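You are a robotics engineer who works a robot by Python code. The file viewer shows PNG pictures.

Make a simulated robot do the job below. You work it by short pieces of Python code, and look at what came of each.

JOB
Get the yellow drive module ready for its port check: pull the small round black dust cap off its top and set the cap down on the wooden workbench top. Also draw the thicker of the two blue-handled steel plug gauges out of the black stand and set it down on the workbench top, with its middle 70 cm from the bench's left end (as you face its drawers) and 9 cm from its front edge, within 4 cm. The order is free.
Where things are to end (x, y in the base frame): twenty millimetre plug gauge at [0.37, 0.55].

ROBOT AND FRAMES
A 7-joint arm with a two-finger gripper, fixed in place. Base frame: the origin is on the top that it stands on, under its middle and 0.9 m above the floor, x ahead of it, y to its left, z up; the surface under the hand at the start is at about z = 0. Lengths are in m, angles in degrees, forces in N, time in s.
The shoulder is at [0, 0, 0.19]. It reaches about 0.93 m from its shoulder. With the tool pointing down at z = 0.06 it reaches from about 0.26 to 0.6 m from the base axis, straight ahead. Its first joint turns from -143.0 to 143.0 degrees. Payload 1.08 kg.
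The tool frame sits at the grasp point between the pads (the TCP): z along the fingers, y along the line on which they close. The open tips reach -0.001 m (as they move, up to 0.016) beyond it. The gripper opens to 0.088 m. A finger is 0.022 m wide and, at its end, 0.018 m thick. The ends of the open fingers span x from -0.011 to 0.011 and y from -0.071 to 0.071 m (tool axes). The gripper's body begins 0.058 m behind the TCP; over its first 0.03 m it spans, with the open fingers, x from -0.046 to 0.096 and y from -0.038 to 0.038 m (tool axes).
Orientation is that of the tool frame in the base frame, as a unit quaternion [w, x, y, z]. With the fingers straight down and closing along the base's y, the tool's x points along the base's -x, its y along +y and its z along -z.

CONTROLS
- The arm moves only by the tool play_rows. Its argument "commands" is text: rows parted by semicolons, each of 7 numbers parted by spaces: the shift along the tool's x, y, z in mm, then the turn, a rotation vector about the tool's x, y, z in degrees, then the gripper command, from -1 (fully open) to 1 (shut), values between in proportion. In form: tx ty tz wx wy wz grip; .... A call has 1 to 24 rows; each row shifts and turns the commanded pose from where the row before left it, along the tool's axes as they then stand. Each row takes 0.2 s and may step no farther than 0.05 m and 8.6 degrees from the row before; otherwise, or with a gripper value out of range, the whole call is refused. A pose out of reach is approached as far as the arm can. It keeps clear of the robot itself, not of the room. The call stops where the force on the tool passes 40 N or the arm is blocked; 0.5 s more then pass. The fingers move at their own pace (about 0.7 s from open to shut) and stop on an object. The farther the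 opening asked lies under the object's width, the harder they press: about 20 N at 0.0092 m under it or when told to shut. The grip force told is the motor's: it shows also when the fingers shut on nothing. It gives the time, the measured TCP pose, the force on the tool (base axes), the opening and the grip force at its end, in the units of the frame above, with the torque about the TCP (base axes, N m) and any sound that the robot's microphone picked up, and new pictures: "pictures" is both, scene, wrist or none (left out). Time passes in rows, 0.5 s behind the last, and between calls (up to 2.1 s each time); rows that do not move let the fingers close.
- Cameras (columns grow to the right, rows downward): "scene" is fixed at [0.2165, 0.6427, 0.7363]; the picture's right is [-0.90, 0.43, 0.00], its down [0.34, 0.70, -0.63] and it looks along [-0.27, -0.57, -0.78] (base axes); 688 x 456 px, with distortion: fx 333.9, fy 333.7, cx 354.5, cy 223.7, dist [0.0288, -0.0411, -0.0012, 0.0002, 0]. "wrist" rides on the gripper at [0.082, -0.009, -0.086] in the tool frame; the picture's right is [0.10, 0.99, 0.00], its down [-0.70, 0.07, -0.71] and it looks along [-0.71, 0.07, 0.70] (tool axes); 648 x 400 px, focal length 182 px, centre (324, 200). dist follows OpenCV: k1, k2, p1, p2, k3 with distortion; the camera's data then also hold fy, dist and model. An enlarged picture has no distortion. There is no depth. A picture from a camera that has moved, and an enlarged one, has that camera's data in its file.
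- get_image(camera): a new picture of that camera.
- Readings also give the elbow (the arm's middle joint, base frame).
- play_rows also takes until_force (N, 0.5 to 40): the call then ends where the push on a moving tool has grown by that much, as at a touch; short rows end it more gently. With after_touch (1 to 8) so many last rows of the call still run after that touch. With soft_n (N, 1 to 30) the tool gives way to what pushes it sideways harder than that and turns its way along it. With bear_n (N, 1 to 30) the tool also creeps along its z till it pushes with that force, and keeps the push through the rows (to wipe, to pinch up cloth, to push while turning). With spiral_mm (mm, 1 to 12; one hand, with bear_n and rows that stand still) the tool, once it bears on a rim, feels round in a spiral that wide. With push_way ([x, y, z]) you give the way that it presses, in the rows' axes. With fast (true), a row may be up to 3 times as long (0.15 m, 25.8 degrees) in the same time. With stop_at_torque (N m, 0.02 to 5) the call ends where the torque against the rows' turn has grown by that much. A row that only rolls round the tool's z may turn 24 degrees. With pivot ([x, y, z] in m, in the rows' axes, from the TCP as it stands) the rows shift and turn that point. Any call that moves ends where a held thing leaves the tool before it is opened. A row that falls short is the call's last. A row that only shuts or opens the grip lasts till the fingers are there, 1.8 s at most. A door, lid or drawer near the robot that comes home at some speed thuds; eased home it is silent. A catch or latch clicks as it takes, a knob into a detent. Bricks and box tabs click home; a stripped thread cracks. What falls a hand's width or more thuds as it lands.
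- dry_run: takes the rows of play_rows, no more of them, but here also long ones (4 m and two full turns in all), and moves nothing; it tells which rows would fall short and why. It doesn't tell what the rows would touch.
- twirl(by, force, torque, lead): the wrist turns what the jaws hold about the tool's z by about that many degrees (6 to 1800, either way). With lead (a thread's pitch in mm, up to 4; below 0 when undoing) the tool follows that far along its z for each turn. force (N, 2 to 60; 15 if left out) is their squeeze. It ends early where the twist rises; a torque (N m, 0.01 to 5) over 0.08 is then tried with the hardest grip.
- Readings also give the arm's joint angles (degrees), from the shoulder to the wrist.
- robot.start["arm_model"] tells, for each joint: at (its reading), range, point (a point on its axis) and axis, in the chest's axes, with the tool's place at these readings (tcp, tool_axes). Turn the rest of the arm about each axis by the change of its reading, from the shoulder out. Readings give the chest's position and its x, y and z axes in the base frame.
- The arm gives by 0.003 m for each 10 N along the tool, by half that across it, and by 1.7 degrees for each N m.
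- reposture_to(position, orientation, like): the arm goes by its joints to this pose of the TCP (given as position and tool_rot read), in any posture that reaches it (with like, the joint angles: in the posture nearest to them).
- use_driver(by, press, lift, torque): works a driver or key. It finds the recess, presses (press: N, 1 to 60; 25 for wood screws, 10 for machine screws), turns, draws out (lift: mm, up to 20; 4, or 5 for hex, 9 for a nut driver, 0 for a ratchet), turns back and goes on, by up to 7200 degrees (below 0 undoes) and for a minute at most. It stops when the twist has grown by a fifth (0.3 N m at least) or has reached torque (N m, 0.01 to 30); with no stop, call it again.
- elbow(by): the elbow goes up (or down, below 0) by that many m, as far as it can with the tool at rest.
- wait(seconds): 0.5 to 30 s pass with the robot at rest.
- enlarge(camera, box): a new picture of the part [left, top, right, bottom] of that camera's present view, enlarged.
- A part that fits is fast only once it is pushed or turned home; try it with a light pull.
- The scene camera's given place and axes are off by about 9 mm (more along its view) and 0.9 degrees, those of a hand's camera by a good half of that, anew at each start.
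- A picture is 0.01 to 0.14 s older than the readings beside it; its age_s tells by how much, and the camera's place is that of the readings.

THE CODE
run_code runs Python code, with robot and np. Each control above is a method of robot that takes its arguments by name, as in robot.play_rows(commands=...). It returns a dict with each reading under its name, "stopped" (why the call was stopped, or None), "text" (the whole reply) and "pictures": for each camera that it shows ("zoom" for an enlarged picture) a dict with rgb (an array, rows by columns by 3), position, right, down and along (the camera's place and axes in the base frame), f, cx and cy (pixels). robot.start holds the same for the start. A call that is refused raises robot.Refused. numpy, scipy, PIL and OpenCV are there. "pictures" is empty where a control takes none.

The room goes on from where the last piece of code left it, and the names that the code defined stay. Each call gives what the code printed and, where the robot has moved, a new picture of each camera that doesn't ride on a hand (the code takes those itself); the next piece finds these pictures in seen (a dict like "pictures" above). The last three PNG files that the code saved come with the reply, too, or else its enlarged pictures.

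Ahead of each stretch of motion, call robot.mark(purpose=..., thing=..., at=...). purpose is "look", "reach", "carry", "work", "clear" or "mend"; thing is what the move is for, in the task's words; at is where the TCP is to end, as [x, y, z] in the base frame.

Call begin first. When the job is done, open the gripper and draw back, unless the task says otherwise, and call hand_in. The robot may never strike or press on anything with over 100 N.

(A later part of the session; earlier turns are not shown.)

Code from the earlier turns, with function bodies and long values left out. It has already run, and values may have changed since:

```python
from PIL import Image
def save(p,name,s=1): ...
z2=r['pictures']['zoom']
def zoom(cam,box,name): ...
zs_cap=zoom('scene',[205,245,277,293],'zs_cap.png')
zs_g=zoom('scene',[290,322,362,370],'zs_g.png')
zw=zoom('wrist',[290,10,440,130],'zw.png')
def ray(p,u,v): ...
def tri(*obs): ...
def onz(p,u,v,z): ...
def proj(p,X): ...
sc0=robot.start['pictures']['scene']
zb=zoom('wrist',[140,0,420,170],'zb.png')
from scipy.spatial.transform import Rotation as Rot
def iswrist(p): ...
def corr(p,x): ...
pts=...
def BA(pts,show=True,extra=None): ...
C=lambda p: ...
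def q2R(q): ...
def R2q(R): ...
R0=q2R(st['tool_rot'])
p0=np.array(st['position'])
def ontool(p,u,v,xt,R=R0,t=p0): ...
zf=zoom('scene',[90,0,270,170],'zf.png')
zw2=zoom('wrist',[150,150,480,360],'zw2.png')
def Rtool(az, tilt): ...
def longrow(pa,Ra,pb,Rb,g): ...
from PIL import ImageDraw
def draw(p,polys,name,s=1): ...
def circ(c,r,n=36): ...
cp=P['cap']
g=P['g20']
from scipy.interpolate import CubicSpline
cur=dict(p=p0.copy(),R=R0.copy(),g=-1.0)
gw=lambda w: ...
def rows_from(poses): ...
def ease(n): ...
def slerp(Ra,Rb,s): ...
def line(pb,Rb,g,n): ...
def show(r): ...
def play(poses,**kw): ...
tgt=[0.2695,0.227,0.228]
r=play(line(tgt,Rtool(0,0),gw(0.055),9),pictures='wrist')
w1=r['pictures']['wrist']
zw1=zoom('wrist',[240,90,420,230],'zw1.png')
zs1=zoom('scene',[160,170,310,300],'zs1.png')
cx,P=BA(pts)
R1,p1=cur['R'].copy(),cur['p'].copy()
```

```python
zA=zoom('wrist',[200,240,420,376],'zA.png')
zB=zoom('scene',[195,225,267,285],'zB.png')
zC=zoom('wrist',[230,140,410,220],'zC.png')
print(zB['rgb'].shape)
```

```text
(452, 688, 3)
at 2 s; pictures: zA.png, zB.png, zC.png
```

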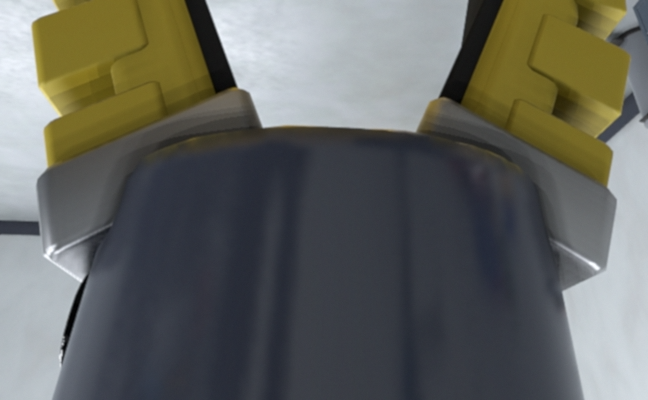

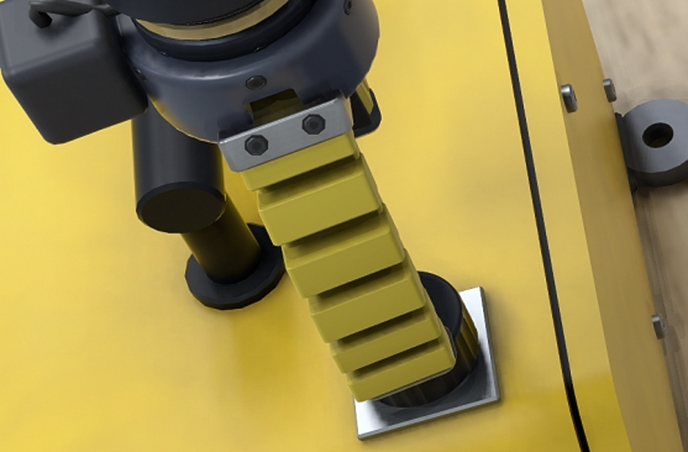

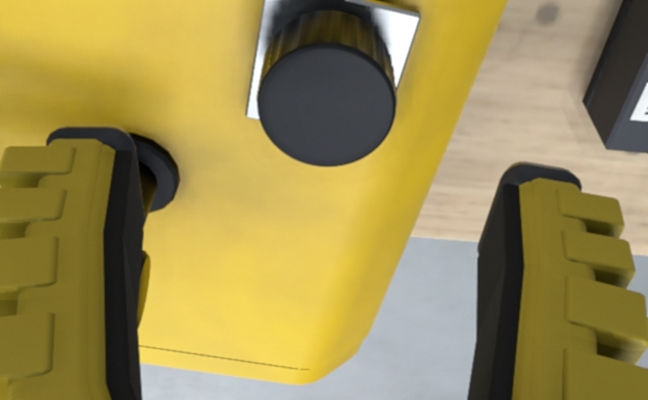

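```python
def sympair(pa,a,pb,b,R,t,x):
    # rays in tool frame; mirror second in y; distance between the rays
    o1,d1=ray(corr(pa,x),*a);o2,d2=ray(corr(pb,x),*b)
    o1=R.T@(o1-t);d1=R.T@d1;o2=R.T@(o2-t);d2=R.T@d2
    return o1,d1,o2*[1,-1,1],d2*[1,-1,1]
pairs=[(zA,(49,256),zA,(598,270),R1,p1,0.0125),(zA,(243,90),zA,(440,98),R1,p1,0.0125),(zA,(46,126),zA,(612,152),R1,p1,0.011),
       (zC,(115,147),zC,(520,184),R1,p1,0.011),(zw2,(43,68),zw2,(590,109),R0,p0,0.011)]
def extra(x,X):
    r=[]
    for pa,a,pb,b,R,t,xt in pairs:
        o1,d1,o2,d2=sympair(pa,a,pb,b,R,t,x)
        A=o1+d1*(xt-o1[0])/d1[0];B=o2+d2*(xt-o2[0])/d2[0]
        r+=list((A-B)[1:]/0.0009)
    # middle screw of the body (x=0) and the pair of bracket screws, seen by the scene camera at two poses
    for (a,b) in [((298,164),(256,82)),((315,197),(285,135))]:
        o1,d1=ray(corr(zf,x),*a);o2,d2=ray(corr(zB,x),*b)
        o1=R0.T@(o1-p0);d1=R0.T@d1;o2=R1.T@(o2-p1);d2=R1.T@d2
        n=np.cross(d1,d2);n/=np.linalg.norm(n)
        s=np.linalg.lstsq(np.array([d1,-d2]).T,o2-o1,rcond=None)[0]
        M=(o1+s[0]*d1+o2+s[1]*d2)/2
        r+=[(o2-o1)@n/0.0012,M[0]/0.001]
        extra.M=M
    return np.array(r)
for xx in (np.zeros(12),cx): print(extra(xx,None).round(1),extra.M)
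cx,P=BA(pts,extra=extra); print(extra(cx,None).round(1),extra.M)
for nm,(u,v) in dict(Ltip=(132,138),Rtip=(506,172),Ly=(115,147),Ry=(520,184)).items():
    print(nm,ontool(C(zC),u,v,0.011,R1,p1))
```

```text
[-10.3   0.5  -9.    0.   -9.7   1.   -8.7   1.6  -5.3   0.6  -4.   -2.5
  -4.1  -1.1] [-0.00107245  0.05087751 -0.08198382]
[-7.9  0.  -6.9 -0.1 -7.6  0.4 -7.8  1.3 -4.6 -0.1 -2.1  3.6 -2.2  4.9] [ 0.00487875  0.03400006 -0.07949846]
cost 14.769622315573384 scene [-0.  -5.5  9.1] [ 0.05 -0.5   0.72] wrist [4.4 6.  4.7] [ 0.54 -0.48 -0.11]
cap [0.2722 0.2269 0.1793] [[0.7, 0.4], [-0.1, -0.4], [-0.1, 0.1]]
g20 [0.1743 0.4026 0.111 ] [[0.6, -0.2], [-0.1, 0.4]]
g10 [0.3258 0.4014 0.1117] [[-0.1, -0.1], [0.3, 0.1], [-0.1, -0.1]]
p1 [0.2523 0.2116 0.1609] [[-0.1, 0.0], [-1.8, -0.4], [0.2, 0.0]]
p2 [0.2569 0.2471 0.1605] [[-0.3, -0.2], [1.1, 0.2], [-0.1, -0.1]]
p3 [0.2924 0.2423 0.1602] [[-1.4, 0.0], [0.5, -1.5]]
k1 [0.3164 0.3334 0.    ] [[0.3, 0.1], [-0.1, -0.3], [-0.1, 0.3]]
k2 [ 1.663e-01  5.323e-01 -1.000e-04] [[0.5, -0.4], [0.1, -0.1], [0.1, 0.3]]
k3 [3.636e-01 2.967e-01 1.000e-04] [[-0.1, 0.4], [-0.4, -0.4]]
k4 [0.1857 0.1835 0.    ] [[1.1, -0.1], [-0.5, 0.6], [0.1, 0.0]]
k5 [ 0.384   0.4069 -0.    ] [[-0.2, -0.1], [0.2, -0.2]]
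corner [ 0.4622 -0.1531 -0.    ] [[0.2, -0.1], [0.0, 0.2]]
l20a [0.1569 0.3716 0.0438] [[-1.6, 0.5], [0.3, -0.9]]
l20b [0.1571 0.3878 0.0451] [[0.3, -0.1], [-0.1, 0.2]]
l20c [0.1915 0.3716 0.0444] [[-1.4, 0.3], [0.3, -0.9]]
l20d [0.1915 0.3877 0.0451] [[-0.5, 0.1], [0.1, -0.3]]
l16a [0.2076 0.3715 0.0448] [[-0.5, -0.1], [0.8, -0.1], [-0.1, -0.0]]
foot1 [0.2147 0.2552 0.0063] [[1.2, -0.1], [-0.6, 1.4], [0.1, -0.1]]
foot2 [0.1899 0.0658 0.0096] [[-0.7, 0.1], [0.1, -0.3]]
[-0.6 -0.   0.3 -0.1 -0.3  0.4 -0.6  1.3  2.5 -0.  -1.2 -0.5 -1.2  0.8] [ 0.00083008  0.03717947 -0.07989396]
Ltip [ 0.011  -0.0324  0.0084]
Rtip [0.011  0.0321 0.0075]
Ly [ 0.011  -0.0345  0.0055]
Ry [0.011  0.034  0.0043]
at 2 s; pictures: none, as the robot has not moved
```

```python
robot.mark(purpose='reach',thing='black dust cap',at=[0.2718,0.2268,0.1785])
r=play(line([0.2718,0.2268,0.1785],Rtool(0,0),gw(0.055),5),pictures='wrist')
w2=r['pictures']['wrist']; R2,p2=cur['R'].copy(),cur['p'].copy()
zw2_=zoom('wrist',[230,130,410,240],'zw2.png')
zs2=zoom('scene',[205,235,277,295],'zs2.png')
```

```text
{'stopped': None, 'clock': 3.6, 'position': [0.2708, 0.2285, 0.1779], 'tool_rot': [-0.002, 0.0, 1.0, 0.0], 'contact_force': [-0.2, -0.2, -0.1], 'ft_torque': [-0.02, -0.02, 0.0], 'gripper_width': 0.0564, 'finger_force': 2.7, 'joint angles': [-40.3, 8.8, 0.5, 29.2, -1.3, 12.3, 40.9]}
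["joints allow a turn about the tool's z of: [170.0, -250.0]"]
at 4 s; pictures: scene, zw2.png, zs2.png
```

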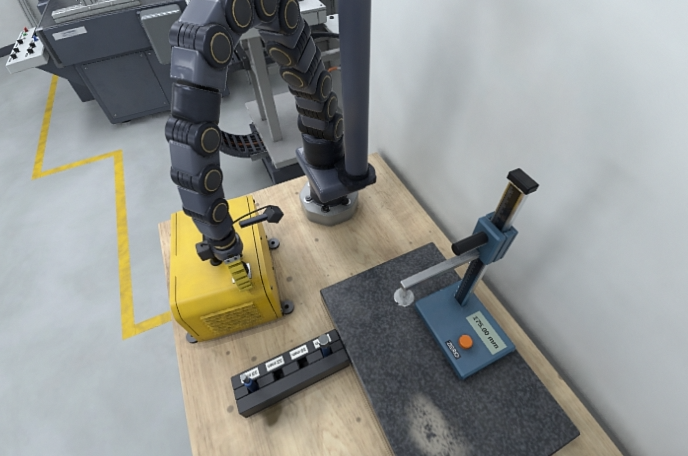

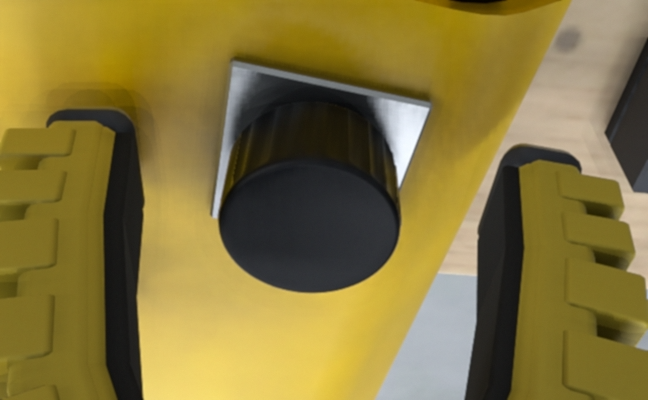

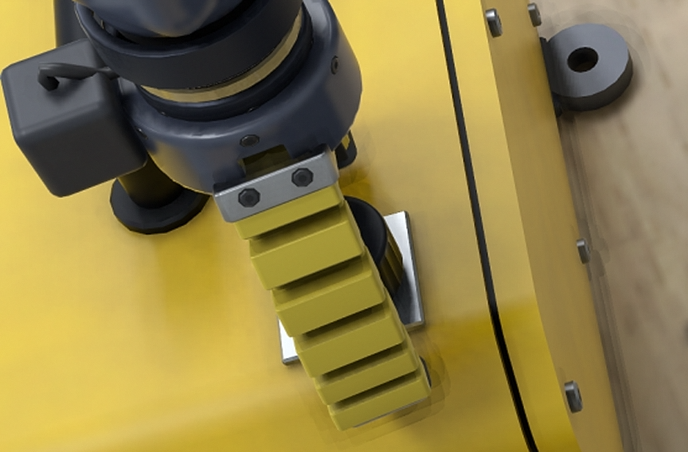

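```python
pts['cap']['o'].append((zw2_,309,226))
pts['p1']['o'].append((zw2_,232,60))
pts['p2']['o'].append((zw2_,432,101))
pts['k1']['o'].append((zw2_,568,39))
cx,P=BA(pts,extra=extra,show=False); print(cx[:3],cx[6:9]); print({k:P[k].round(4) for k in ('cap','p1','p2','g20')}, R2.T@(P['cap']-p2))
for nm,(u,v) in dict(Ltip=(132,120),Rtip=(506,154),Ltop=(95,109),Rtop=(540,146)).items():
    print(nm,ontool(C(zw2_),u,v,0.011,R2,p2),ontool(C(zw2_),u,v,0.008,R2,p2))
print(robot.get_image(camera='wrist')['pictures']['wrist']['position'], w2['position'])
```

```text
[-0.0015857  -0.00735005  0.01211631] [0.00443046 0.00512791 0.0071591 ]
{'cap': array([0.2722, 0.2269, 0.1806]), 'p1': array([0.2525, 0.2119, 0.1623]), 'p2': array([0.2571, 0.2469, 0.1618]), 'g20': array([0.1754, 0.4016, 0.1114])} [-0.00139653 -0.00156483 -0.00267649]
Ltip [ 0.011  -0.0318  0.0059] [ 0.008  -0.0332  0.0103]
Rtip [0.011  0.0308 0.0053] [0.008  0.0324 0.0097]
Ltop [ 0.011  -0.0384  0.0082] [ 0.008  -0.04    0.0127]
Rtop [0.011  0.0374 0.0086] [0.008  0.0393 0.0131]
[0.1888 0.22   0.2656] [0.1888 0.22   0.2656]
at 4 s; pictures: none, as the robot has not moved
```

```python
robot.mark(purpose='reach',thing='black dust cap',at=[0.2718,0.2272,0.179])
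pg=np.array([0.2718,0.2272,0.179])
r=play([(pg,Rtool(0,0),gw(0.042)),(pg,Rtool(0,0),1.0)],pictures='wrist')
zw3=zoom('wrist',[230,130,410,240],'zw3.png')
zs3=zoom('scene',[205,235,277,295],'zs3.png')
```

```text
{'stopped': None, 'clock': 4.3, 'position': [0.2716, 0.228, 0.1822], 'tool_rot': [0.005, 0.001, 1.0, 0.003], 'contact_force': [-3.6, 1.7, 1.1], 'ft_torque': [0.03, 0.05, 0.01], 'gripper_width': 0.0221, 'finger_force': 22.0, 'joint angles': [-40.1, 8.6, 0.4, 29.4, -1.3, 12.0, 40.9]}
["joints allow a turn about the tool's z of: [170.0, -250.0]"]
at 4 s; pictures: scene, zw3.png, zs3.png
```

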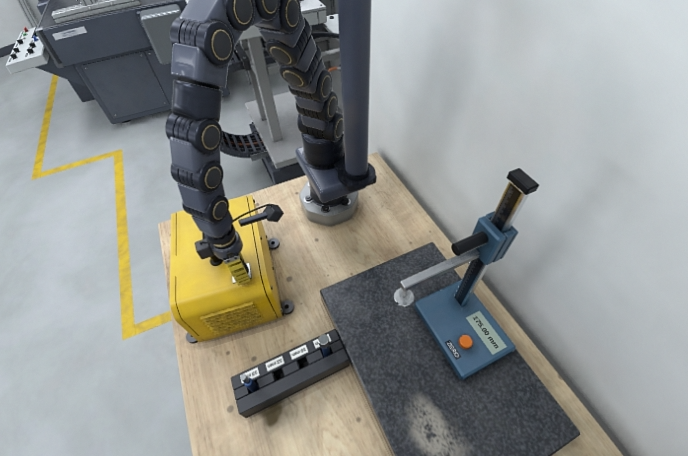

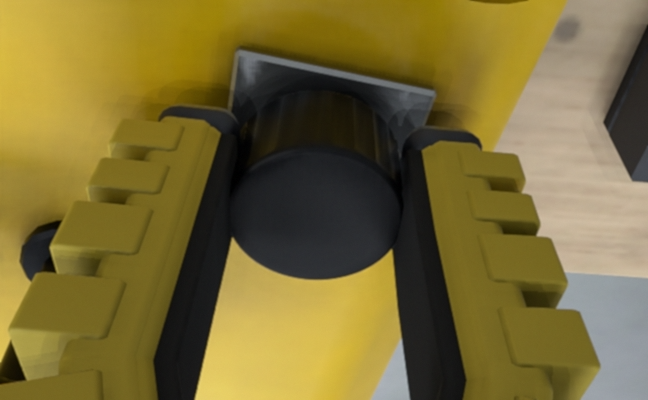

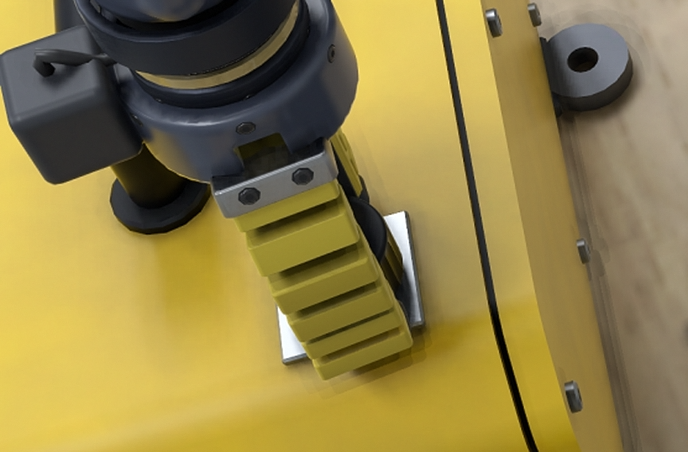

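```python
pgrip=cur['p'].copy(); Rgrip=cur['R'].copy()
robot.mark(purpose='work',thing='black dust cap',at=[pgrip[0],pgrip[1],pgrip[2]+0.04])
r=play([(pgrip+[0,0,dz],Rgrip,1.0) for dz in (0.002,0.005,0.009,0.014,0.020,0.027,0.034,0.040)],pictures='wrist')
zw4=zoom('wrist',[230,110,410,240],'zw4.png')
zs4=zoom('scene',[195,225,277,295],'zs4.png')
```

```text
{'stopped': None, 'clock': 6.3, 'position': [0.271, 0.2265, 0.2213], 'tool_rot': [0.004, 0.002, 1.0, 0.001], 'contact_force': [-0.9, 0.0, -1.2], 'ft_torque': [0.01, -0.03, -0.04], 'gripper_width': 0.0216, 'finger_force': 22.0, 'joint angles': [-40.8, 6.9, 1.4, 28.5, -4.0, 15.0, 42.6]}
["joints allow a turn about the tool's z of: [150.0, -250.0]", 'heard: pop']
at 6 s; pictures: scene, zw4.png, zs4.png
```

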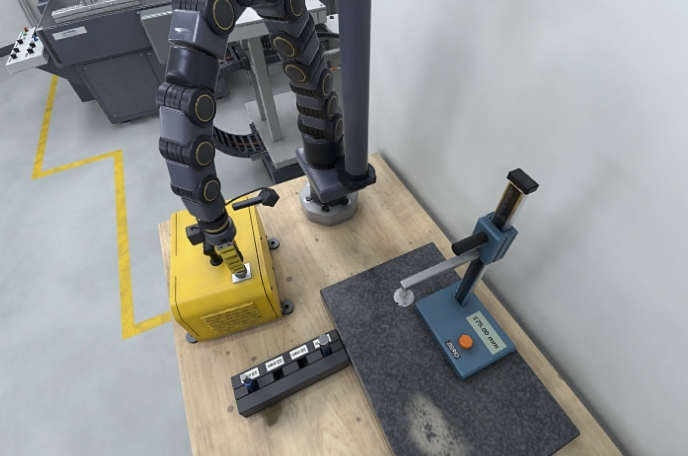

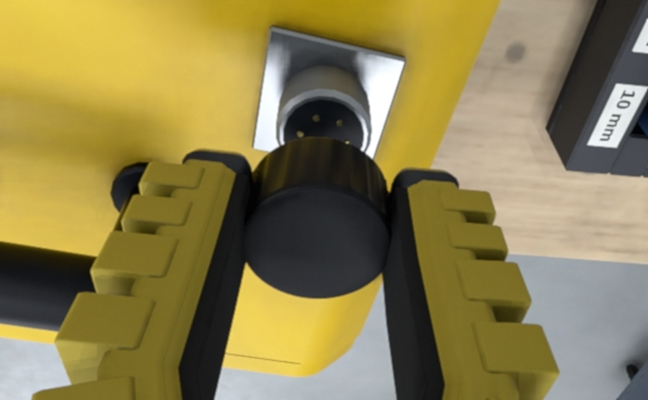

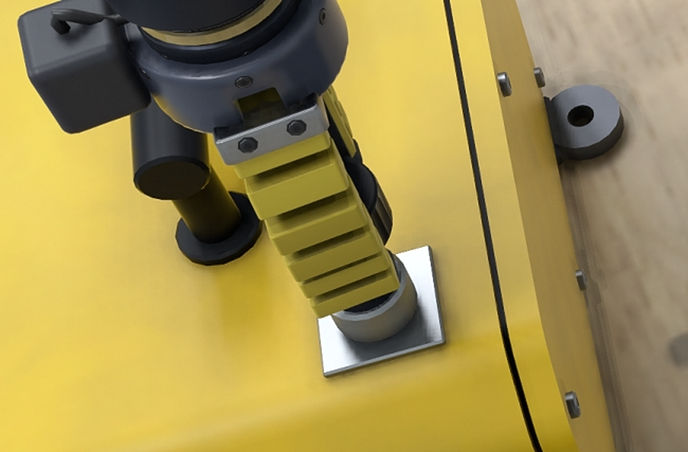

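```python
R4,p4=cur['R'].copy(),cur['p'].copy()
o,d=ray(C(zw4),317,244); o=R4.T@(o-p4); d=R4.T@d
# distance from the apparent width (72 px half-width, radius 15.5 mm)
dep=0.0155*zw4['f']/72.5; al=R4.T@C(zw4)['along']; print('cap top in tool',o+d*dep/(d@al))
def spline(wps,Rb,g,n,rot_s=(0,1),g_s=(0,1)):
    W=np.array([cur['p']]+[np.array(w,float) for w in wps]); s=np.r_[0,np.cumsum(np.linalg.norm(np.diff(W,axis=0),axis=1))]
    cs=CubicSpline(s,W,bc_type='natural'); ss=np.linspace(0,s[-1],400); Q=cs(ss)
    L=np.r_[0,np.cumsum(np.linalg.norm(np.diff(Q,axis=0),axis=1))]
    sm=lambda t,a:(lambda u:u*u*(3-2*u)*0.5+0.5*u)(np.clip((t-a[0])/(a[1]-a[0]),0,1))
    return [(cs(np.interp(t*L[-1],L,ss)),slerp(cur['R'],Rb,sm(t,rot_s)),cur['g']+(g-cur['g'])*sm(t,g_s)) for t in ease(n)]
def check(poses):
    pa,Ra=cur['p'],cur['R']
    for pb,Rb,g in poses:
        print(np.round(pb,3),round(np.linalg.norm(pb-pa),3),round(np.degrees(Rot.from_matrix(Ra.T@Rb).magnitude()),1),round(g,2)); pa,Ra=pb,Rb
    print(robot.dry_run(commands=rows_from(poses))['text'])
path=spline([[0.267,0.31,0.222],[0.26,0.42,0.185],[0.255,0.495,0.11],[0.255,0.51,0.034]],Rtool(0,0),1.0,14)
check(path)
```

```text
cap top in tool [-0.00619044 -0.00102528  0.00497542]
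[0.271 0.237 0.222] 0.01 0.0 1.0
[0.27  0.255 0.223] 0.018 0.0 1.0
[0.269 0.279 0.223] 0.025 0.0 1.0
[0.267 0.31  0.222] 0.03 0.0 1.0
[0.265 0.344 0.216] 0.034 0.1 1.0
[0.263 0.379 0.205] 0.037 0.1 1.0
[0.26  0.413 0.189] 0.038 0.1 1.0
[0.258 0.446 0.168] 0.038 0.1 1.0
[0.256 0.473 0.143] 0.037 0.1 1.0
[0.255 0.493 0.115] 0.034 0.1 1.0
[0.255 0.503 0.087] 0.03 0.0 1.0
[0.255 0.507 0.062] 0.025 0.0 1.0
[0.255 0.509 0.044] 0.018 0.0 1.0
[0.255 0.51  0.034] 0.01 0.0 1.0
every row is in reach
at 6 s; pictures: scene
```

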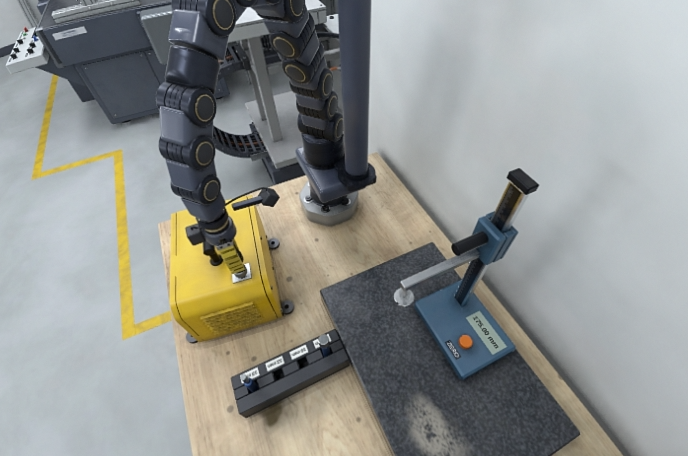

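```python
robot.mark(purpose='carry',thing='black dust cap',at=[0.255,0.51,0.019])
r=play(path,pictures='wrist')
w5=r['pictures']['wrist']; R5,p5=cur['R'].copy(),cur['p'].copy()
if r['stopped'] is None and r['gripper_width']>0.015:
    r=play([(np.array([0.255,0.51,z]),Rtool(0,0),1.0) for z in (0.029,0.025,0.022,0.020,0.018,0.016,0.014,0.012)],until_force=3,pictures='wrist')
w6=r['pictures']['wrist']; save(w6,'w6.png',2)
zw6=zoom('wrist',[230,110,410,240],'zw6.png')
zs6=zoom('scene',[240,340,380,456],'zs6.png')
```

```text
{'stopped': None, 'clock': 9.4, 'position': [0.2548, 0.5112, 0.0339], 'tool_rot': [0.0, 0.001, 1.0, 0.001], 'contact_force': [-0.3, 0.2, -0.4], 'ft_torque': [0.02, 0.01, -0.01], 'gripper_width': 0.0216, 'finger_force': 22.4, 'joint angles': [-53.0, 29.0, -7.3, 5.8, 0.9, 23.2, 67.3]}
["joints allow a turn about the tool's z of: [110.0, -240.0]"]
{'stopped': "stopped in row 7: the force on the tool changed by as much as was asked; the commanded pose now lies on the row's line, as far along as the tool got", 'clock': 11.3, 'position': [0.2554, 0.5092, 0.0192], 'tool_rot': [0.0, 0.001, 1.0, 0.001], 'contact_force': [0.1, 0.4, -0.4], 'ft_torque': [0.02, -0.02, 0.02], 'gripper_width': 0.0218, 'finger_force': 22.8, 'joint angles': [-53.0, 29.7, -7.2, 5.6, 0.3, 22.8, 67.3]}
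["joints allow a turn about the tool's z of: [110.0, -240.0]", "stopped in row 7: the force on the tool changed by as much as was asked; the commanded pose now lies on the row's line, as far along as the tool got"]
at 11 s; pictures: scene, w6.png, zw6.png, zs6.png
```

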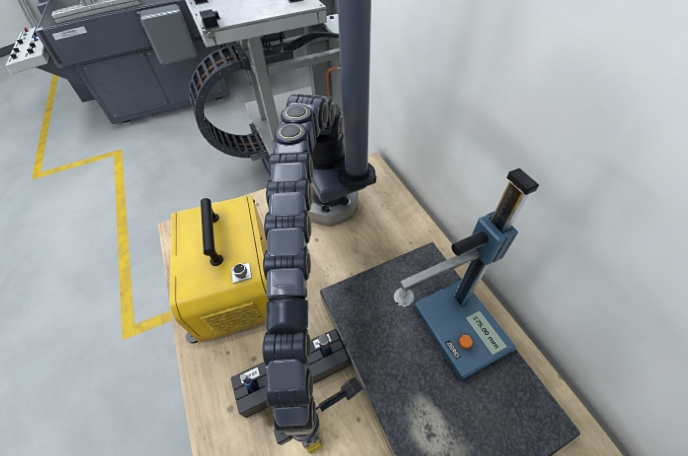

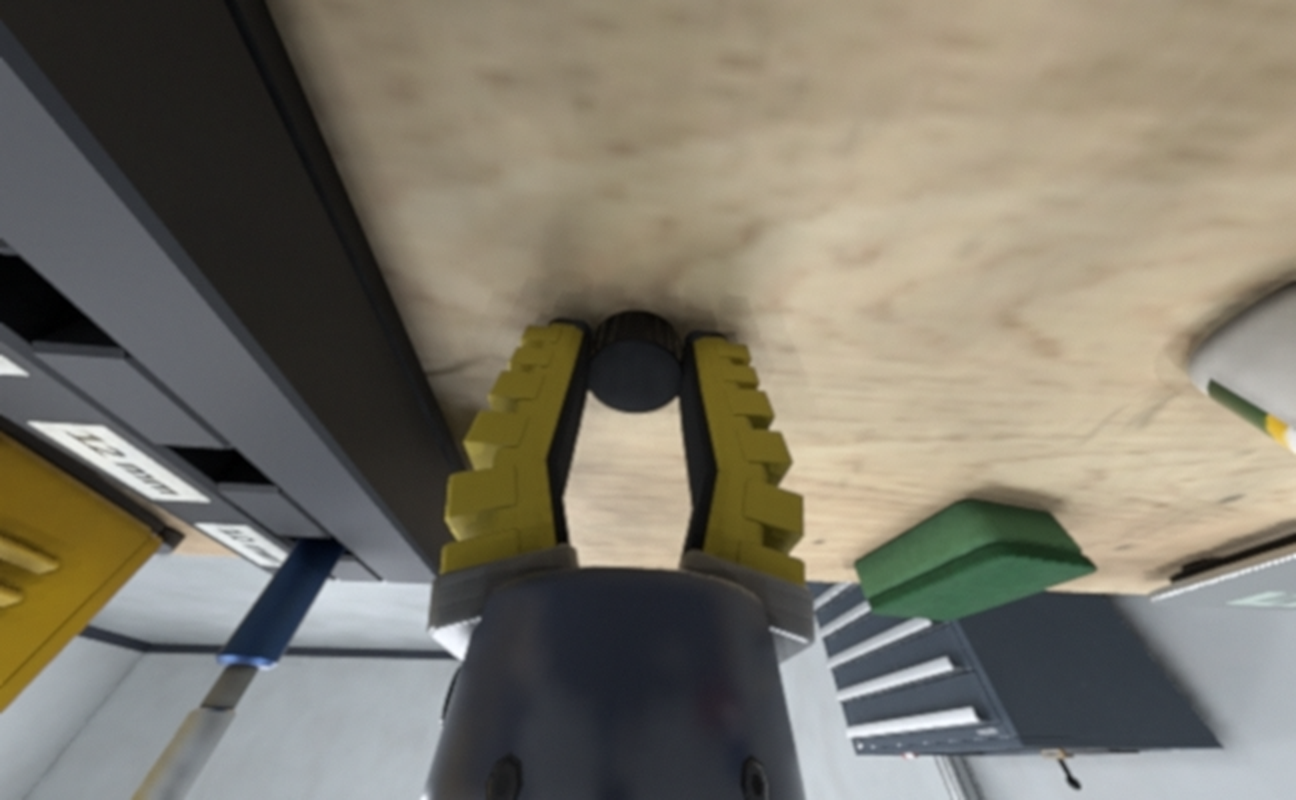

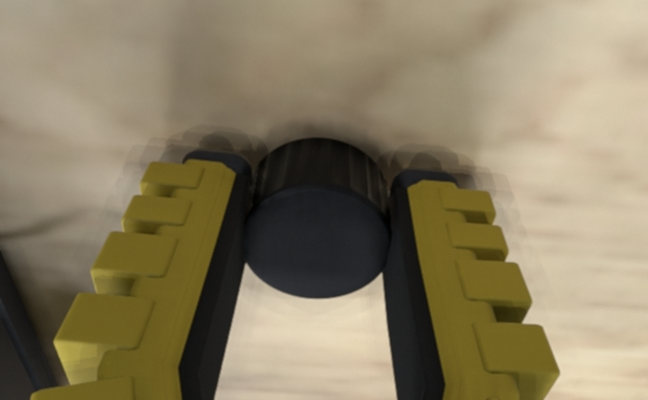

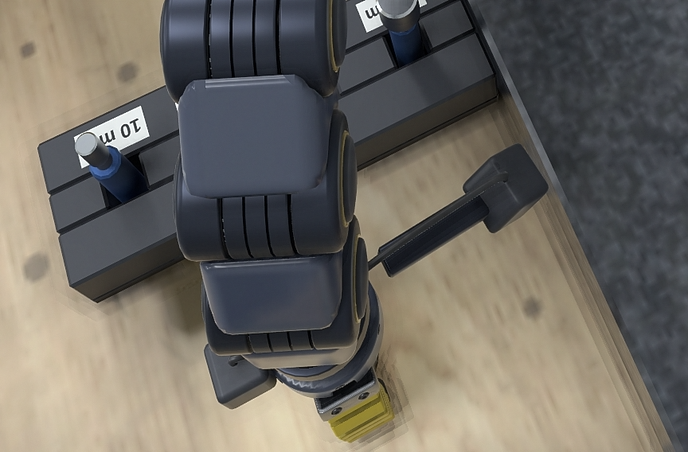

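```python
R6,p6=cur['R'].copy(),cur['p'].copy()
def tri_tool(*obs):
    A=np.zeros((3,3));b=np.zeros(3)
    for p,u,v,R,t in obs:
        o,d=ray(C(p),u,v);o=R.T@(o-t);d=R.T@d;M=np.eye(3)-np.outer(d,d);A+=M;b+=M@o
    return np.linalg.solve(A,b).round(4)
camh=tri_tool((zf,519,38,R0,p0),(zs1,457,88,R1,p1),(zs6,505,190,R6,p6)); print('camera housing',camh)
Rg=Rtool(56,22); gtop=np.array([0.1745,0.402,0.111])
pgr=gtop-[0,0,0.008]-0.010*Rg[:,2]; print(pgr)
obst={'disc':onz(C(sc0),404,296,0.232),'g20':gtop,'g10':P['g10'],'cap':np.array([0.257,0.509,0.016])}
def clear(poses):
    for k,X in obst.items():
        m=[1,1,1]
        for pb,Rb,g in poses:
            w=(1-g)/2*0.088/2+0.018
            m[0]=min(m[0],np.linalg.norm(pb+Rb@camh-X))
            m[1]=min(m[1],min(np.linalg.norm(pb+Rb@[0,s*w,0.014]-X) for s in (-1,1)))
            m[2]=min(m[2],np.linalg.norm(pb+Rb@[0,0,-0.07]-X))
        print(k,'cam,finger,body',np.round(m,3))
g_save=cur['g']; cur['g']=gw(0.052)
path=spline([[0.255,0.508,0.06],[0.243,0.487,0.125],[0.207,0.44,0.168],pgr+[0,0,0.045]],Rg,gw(0.05),13,rot_s=(0.12,0.95))
cur['g']=g_save
path=[(p6,R6,gw(0.036)),(p6,R6,gw(0.046)),(p6,R6,gw(0.052))]+path
check(path); clear(path[5:])
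```

```text
camera housing [ 0.0918 -0.006  -0.1036]
[0.17240523 0.39889437 0.11227184]
[0.255 0.509 0.019] 0.0 0.0 0.18
[0.255 0.509 0.019] 0.0 0.0 -0.05
[0.255 0.509 0.019] 0.0 0.0 -0.18
[0.255 0.509 0.026] 0.007 0.0 -0.18
[0.255 0.509 0.039] 0.013 0.0 -0.18
[0.255 0.508 0.056] 0.018 1.4 -0.18
[0.254 0.505 0.077] 0.021 4.8 -0.17
[0.25  0.499 0.1  ] 0.024 7.0 -0.17
[0.244 0.488 0.122] 0.025 8.8 -0.16
[0.235 0.475 0.143] 0.026 9.6 -0.16
[0.223 0.46  0.159] 0.025 9.3 -0.15
[0.209 0.442 0.167] 0.024 8.0 -0.15
[0.196 0.426 0.168] 0.021 5.9 -0.14
[0.185 0.413 0.164] 0.018 3.8 -0.14
[0.177 0.404 0.16 ] 0.013 1.3 -0.14
[0.172 0.399 0.157] 0.007 0.0 -0.14
every row is in reach
disc cam,finger,body [0.109 0.135 0.135]
g20 cam,finger,body [0.109 0.054 0.115]
g10 cam,finger,body [0.198 0.08  0.13 ]
cap cam,finger,body [0.172 0.051 0.11 ]
at 11 s; pictures: scene
```

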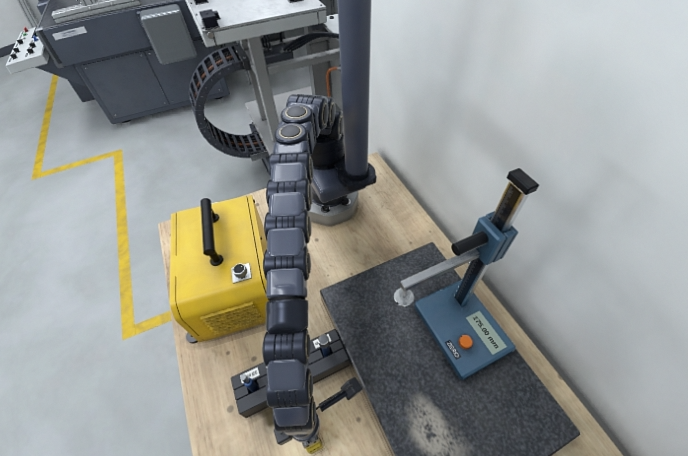

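```python
robot.mark(purpose='clear',thing='black dust cap',at=[0.255,0.509,0.05])
r=play([(p6,R6,gw(0.034)),(p6,R6,gw(0.046)),(p6+[0,0,0.003],R6,gw(0.052)),(p6+[0,0,0.014],R6,gw(0.052)),(p6+[0,0,0.032],R6,gw(0.052))],pictures='wrist')
w7=r['pictures']['wrist']; R7,p7=cur['R'].copy(),cur['p'].copy()
zw7=zoom('wrist',[230,90,410,220],'zw7.png')
assert r['stopped'] is None
path=spline([[0.252,0.503,0.09],[0.24,0.483,0.132],[0.207,0.44,0.166],pgr+[0,0,0.045]],Rg,gw(0.052),13,rot_s=(0.0,1.0))
check(path); clear(path)
```

```text
{'stopped': None, 'clock': 13.2, 'position': [0.255, 0.5105, 0.0502], 'tool_rot': [0.0, 0.001, 1.0, 0.001], 'contact_force': [0.2, -0.1, 0.7], 'ft_torque': [-0.01, -0.02, -0.01], 'gripper_width': 0.0535, 'finger_force': 3.3, 'joint angles': [-52.8, 28.0, -7.5, 6.4, 1.6, 23.4, 67.2]}
["joints allow a turn about the tool's z of: [110.0, -240.0]"]
[0.255 0.51  0.056] 0.006 0.9 -0.18
[0.254 0.508 0.067] 0.011 2.1 -0.18
[0.253 0.505 0.082] 0.015 3.5 -0.18
[0.25  0.5   0.099] 0.018 5.1 -0.18
[0.246 0.492 0.118] 0.021 6.6 -0.18
[0.238 0.481 0.135] 0.022 7.7 -0.18
[0.229 0.467 0.15 ] 0.022 8.0 -0.18
[0.217 0.452 0.162] 0.022 7.7 -0.18
[0.204 0.437 0.166] 0.021 6.6 -0.18
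[0.193 0.423 0.165] 0.018 5.1 -0.18
[0.183 0.411 0.162] 0.015 3.5 -0.18
[0.176 0.403 0.159] 0.011 2.1 -0.18
[0.172 0.399 0.157] 0.006 0.9 -0.18
every row is in reach
disc cam,finger,body [0.108 0.134 0.135]
g20 cam,finger,body [0.112 0.055 0.115]
g10 cam,finger,body [0.199 0.08  0.132]
cap cam,finger,body [0.172 0.05  0.11 ]
at 13 s; pictures: scene, zw7.png
```

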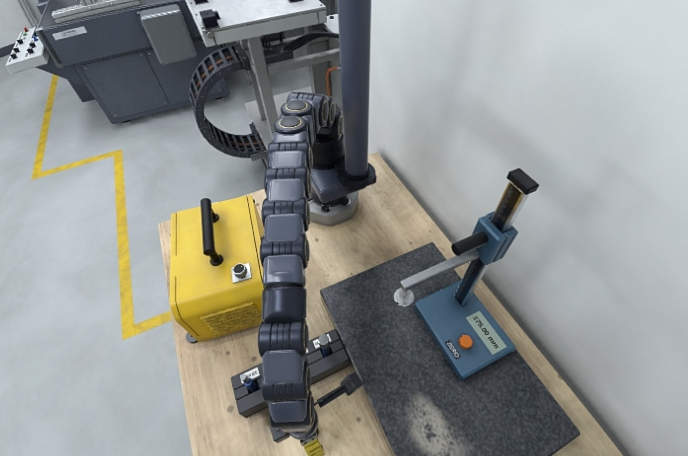

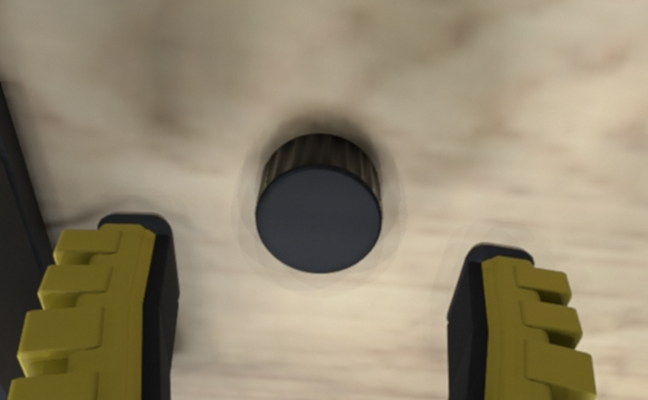

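```python
robot.mark(purpose='reach',thing='twenty millimetre plug gauge',at=[round(float(a),4) for a in pgr])
r=play(path,pictures='wrist')
w8=r['pictures']['wrist']; R8,p8=cur['R'].copy(),cur['p'].copy(); save(w8,'w8.png',2)
zw8=zoom('wrist',[240,60,410,210],'zw8.png')
zs8=zoom('scene',[260,280,390,400],'zs8.png')
print(proj(C(zw8),gtop))
```

```text
{'stopped': None, 'clock': 16.2, 'position': [0.1732, 0.3983, 0.1593], 'tool_rot': [0.167, -0.462, 0.866, 0.089], 'contact_force': [-1.1, 0.0, 0.3], 'ft_torque': [-0.01, -0.01, -0.01], 'gripper_width': 0.0535, 'finger_force': 3.6, 'joint angles': [-67.2, 10.6, -4.1, 30.1, 7.3, 2.2, 9.4]}
["joints allow a turn about the tool's z of: [80.0, -250.0]"]
[320.46660419 196.87314563]
at 16 s; pictures: scene, w8.png, zw8.png, zs8.png
```

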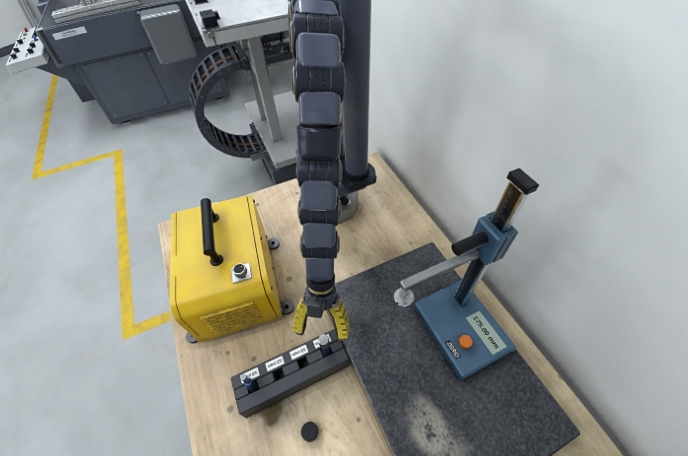

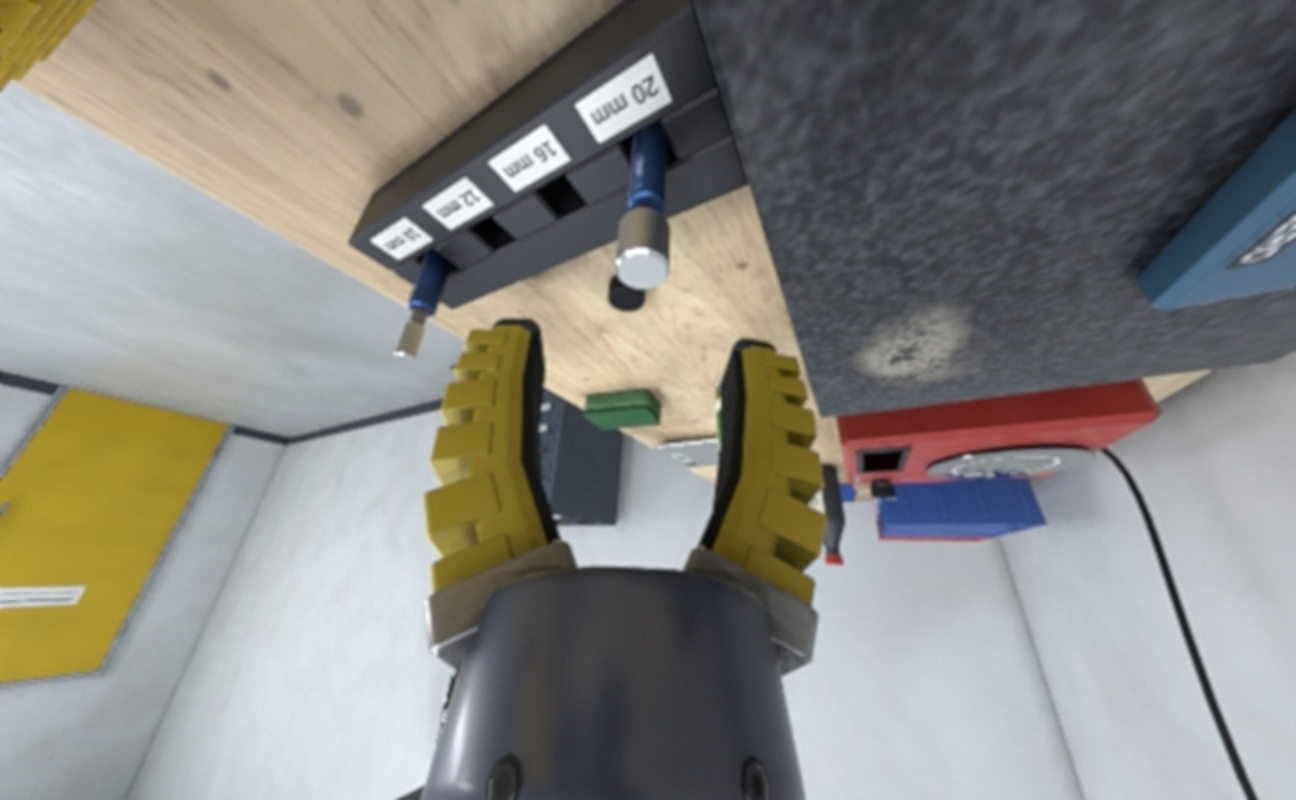

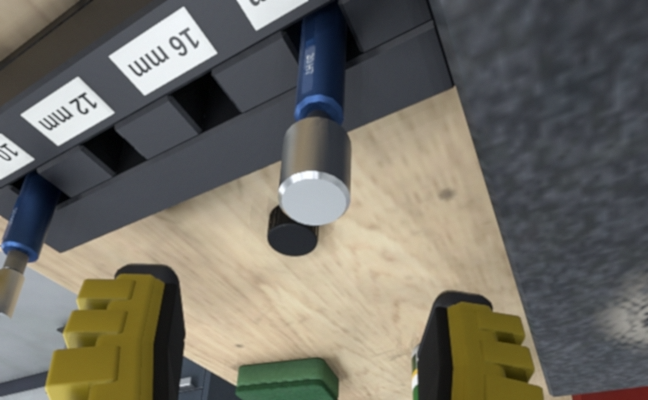

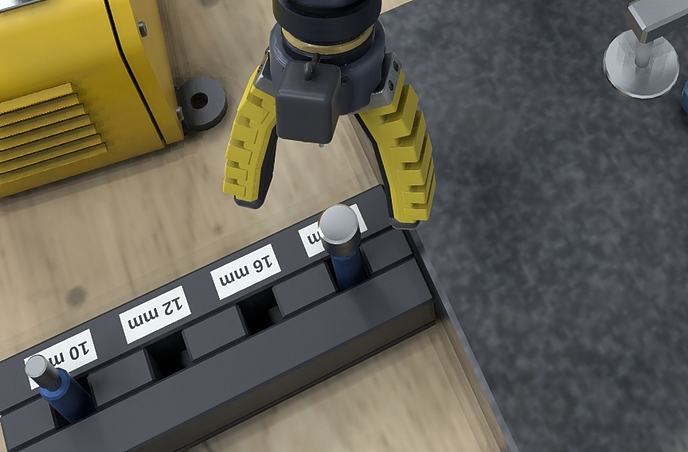

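```python
zw8b=zoom('wrist',[275,20,375,155],'zw8b.png')
pts['g20']['o'].append((zw8,314,198))
pts['k2']['o'].append((zw8,446,194))
pts['k1']['o'].append((w8,349/2,104/2))
pts['k3']['o'].append((w8,219/2,80/2))
pts['l16a']['o'].append((zw8,184,6))
pts['l20c']['o'].append((w8,574/2,104/2))
pts['l20a']['o'].append((w8,652/2,53/2))
pts['l20b']['o'].append((w8,672/2,100/2))
pts['capT']=dict(o=[(zw7,319,220),(zw8,292,238),(zw6,317,244)])
cx,P=BA(pts,extra=extra)
g=P['g20']
draw(zw8b,[circ(g,0.009),circ(g-[0,0,0.02],0.010),circ([g[0],g[1],0.083],0.007),circ([g[0],g[1],0.045],0.008)],'d2.png')
```

```text
cost 30.355530360337816 scene [-2.5 -6.7 12.4] [-0.17 -0.4   0.91] wrist [4.6 4.8 7.7] [ 0.53 -0.59  0.03]
cap [0.2724 0.2271 0.18  ] [[0.9, -0.7], [-0.3, -1.6], [0.1, 3.3], [-0.0, -0.8]]
g20 [0.1762 0.4018 0.1108] [[-0.9, 0.0], [-1.6, 0.4], [0.3, 0.1]]
g10 [0.3268 0.4    0.1109] [[0.3, 0.2], [-0.5, -0.2], [0.1, 0.2]]
p1 [0.2526 0.2121 0.1617] [[0.0, -1.1], [-1.3, -1.5], [0.3, 1.9], [-0.0, -0.8]]
p2 [0.2574 0.2471 0.1612] [[-0.4, -1.4], [0.8, -0.9], [1.0, 2.0], [-0.7, -1.1]]
p3 [0.2928 0.2424 0.1607] [[-1.5, 0.0], [0.5, -1.6]]
k1 [3.173e-01 3.327e-01 1.000e-04] [[0.7, -0.1], [-0.5, -0.4], [0.1, 1.0], [-1.0, -0.4], [0.3, 0.2]]
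k2 [ 1.689e-01  5.314e-01 -1.000e-04] [[0.1, -0.2], [-0.2, 0.3], [1.1, 0.4], [-0.2, -0.9]]
k3 [3.642e-01 2.962e-01 1.000e-04] [[0.3, 0.6], [-0.6, -0.3], [-0.1, 0.1]]
k4 [1.870e-01 1.843e-01 1.000e-04] [[0.9, 0.1], [-0.5, 0.8], [0.0, -0.1]]
k5 [0.3851 0.4057 0.    ] [[0.1, 0.1], [-0.1, 0.0]]
corner [ 0.4607 -0.1514 -0.    ] [[0.1, -0.0], [0.0, 0.2]]
l20a [0.1588 0.3716 0.0446] [[-2.1, 0.4], [1.3, -0.8], [-0.0, -0.1]]
l20b [0.1588 0.3876 0.0452] [[0.8, 0.3], [0.5, -0.9], [-0.3, -0.0]]
l20c [0.1934 0.3711 0.0451] [[-2.9, -0.4], [-0.2, -0.1], [0.3, -0.0]]
l20d [0.1932 0.3873 0.0454] [[-0.7, 0.2], [0.1, -0.5]]
l16a [0.2092 0.3712 0.0449] [[-0.9, 0.8], [0.8, 0.3], [0.7, 0.1], [-0.2, -0.3]]
foot1 [0.216  0.2554 0.0064] [[1.1, -0.1], [-0.9, 1.4], [0.2, -0.1]]
foot2 [0.1906 0.0673 0.0096] [[-0.8, 0.1], [0.1, -0.4]]
capT [0.2576 0.5093 0.0167] [[0.2, 3.7], [0.3, 0.4], [-0.3, -1.9]]
at 16 s; pictures: zw8b.png, d2.png
```

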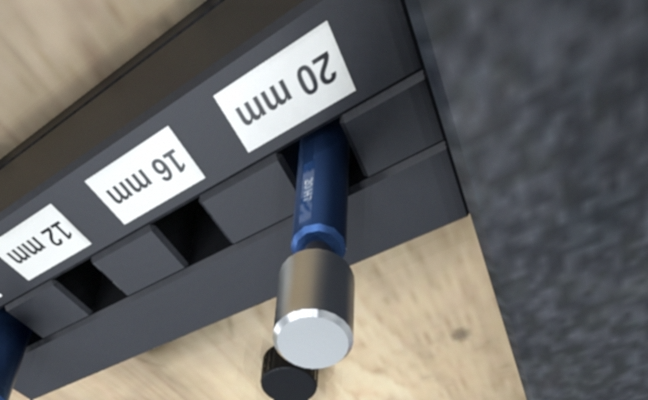

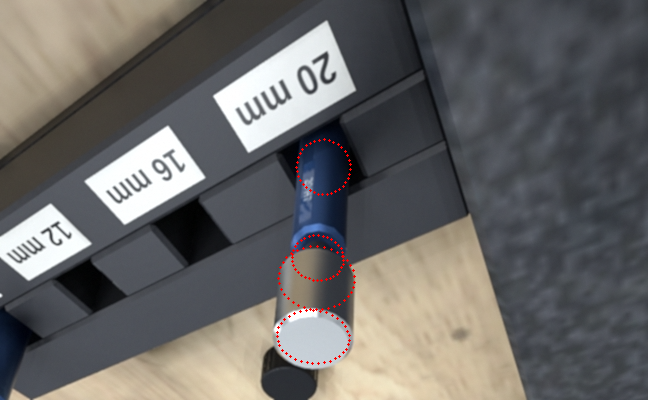

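```python
for nm,L in dict(p16=[(158,221),(197,196),(229,243),(189,266)],p20=[(277,152),(338,120),(363,177),(296,190)]).items():
    print(nm,[onz(C(zw8b),u,v,0.045) for u,v in L])
zw8c=zoom('wrist',[295,50,355,125],'zw8c.png')
zw8d=zoom('wrist',[180,110,250,185],'zw8d.png')
zs8b=zoom('scene',[280,330,340,370],'zs8b.png')
```

```text
p16 [array([0.233 , 0.3916, 0.045 ]), array([0.2157, 0.3909, 0.045 ]), array([0.217 , 0.4089, 0.045 ]), array([0.2357, 0.4097, 0.045 ])]
p20 [array([0.1859, 0.3914, 0.045 ]), array([0.1663, 0.3921, 0.045 ]), array([0.1668, 0.4095, 0.045 ]), array([0.1869, 0.4036, 0.045 ])]
at 16 s; pictures: zw8c.png, zw8d.png, zs8b.png
```

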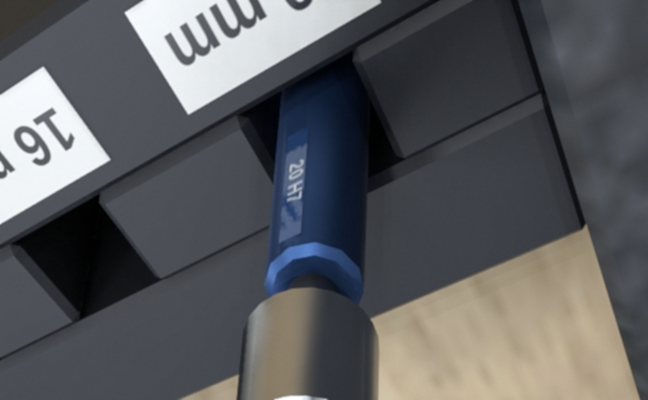

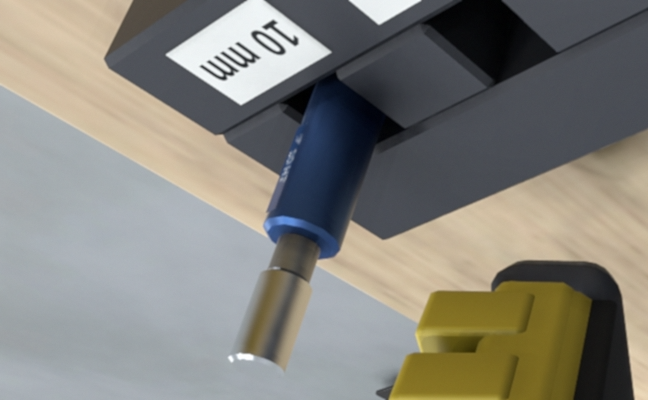

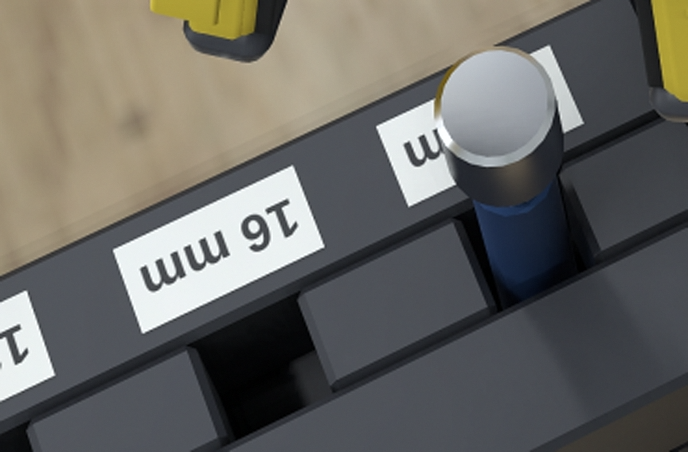

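```python
gtop=P['g20'].copy()
pgr=gtop-[0,0,0.009]-0.011*Rg[:,2]; print(pgr)
robot.mark(purpose='reach',thing='twenty millimetre plug gauge',at=[round(float(a),4) for a in pgr])
r=play(line(pgr,Rg,gw(0.044),5),pictures='wrist')
w9=r['pictures']['wrist']; R9,p9=cur['R'].copy(),cur['p'].copy()
zw9=zoom('wrist',[240,80,410,230],'zw9.png')
zs9=zoom('scene',[280,300,370,380],'zs9.png')
print(proj(C(zw9),gtop), R9.T@(gtop-[0,0,0.009]-p9))
```

```text
[0.17384674 0.39836059 0.11204362]
{'stopped': None, 'clock': 17.6, 'position': [0.1739, 0.3965, 0.1103], 'tool_rot': [0.167, -0.462, 0.866, 0.09], 'contact_force': [-0.4, -0.5, -0.5], 'ft_torque': [0.0, 0.0, 0.0], 'gripper_width': 0.0469, 'finger_force': 3.6, 'joint angles': [-67.4, 13.2, -3.9, 30.4, 7.5, -0.8, 9.6]}
["joints allow a turn about the tool's z of: [160.0, -170.0]"]
[305.76449204 302.98207072] [-0.00207936  0.00105396  0.0099484 ]
at 18 s; pictures: scene, zw9.png, zs9.png
```

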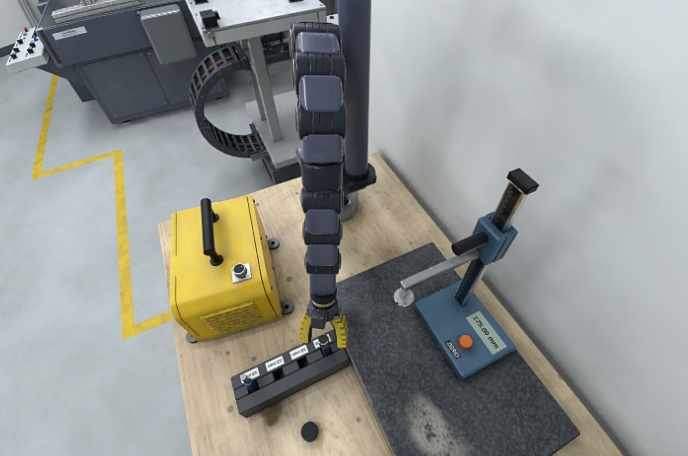

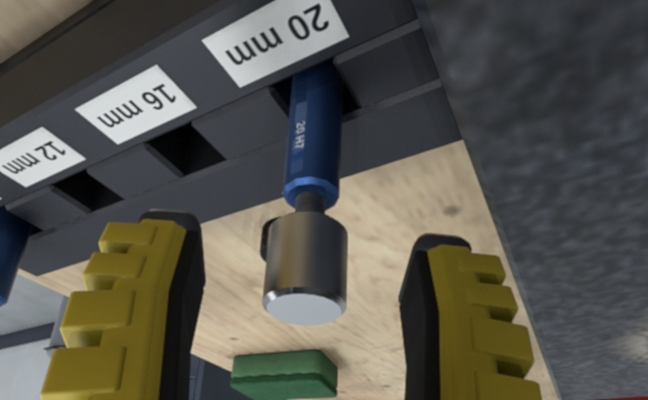

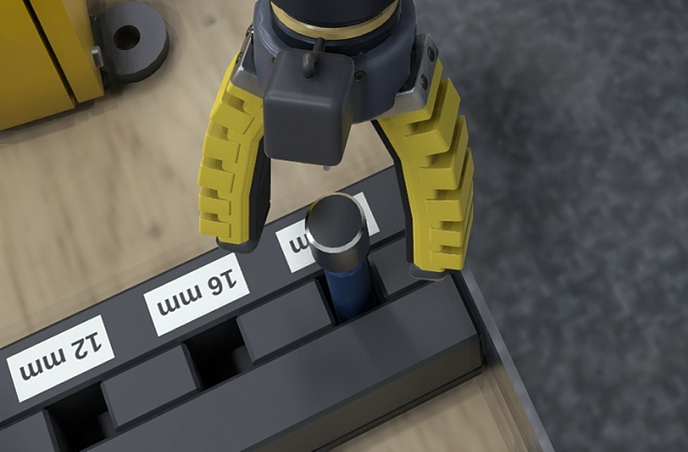

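```python
pq=p9+R9@np.array([-0.001,0.0007,0])
r=play([(pq,R9,gw(0.032)),(pq,R9,gw(0.022)),(pq,R9,gw(0.013)),(pq,R9,1.0)],pictures='wrist')
w10=r['pictures']['wrist']; R10,p10=cur['R'].copy(),cur['p'].copy()
zw10=zoom('wrist',[240,80,410,230],'zw10.png')
zs10=zoom('scene',[280,300,370,380],'zs10.png')
```

```text
{'stopped': None, 'clock': 19.4, 'position': [0.1739, 0.3982, 0.1128], 'tool_rot': [0.169, -0.463, 0.866, 0.09], 'contact_force': [0.2, -0.5, 2.7], 'ft_torque': [-0.02, 0.01, 0.01], 'gripper_width': 0.0076, 'finger_force': 22.3, 'joint angles': [-67.3, 13.1, -4.0, 30.3, 7.6, -0.6, 9.7]}
['mean force: [-0.14, -0.53, 2.37]', "joints allow a turn about the tool's z of: [160.0, -180.0]"]
at 19 s; pictures: scene, zw10.png, zs10.png
```

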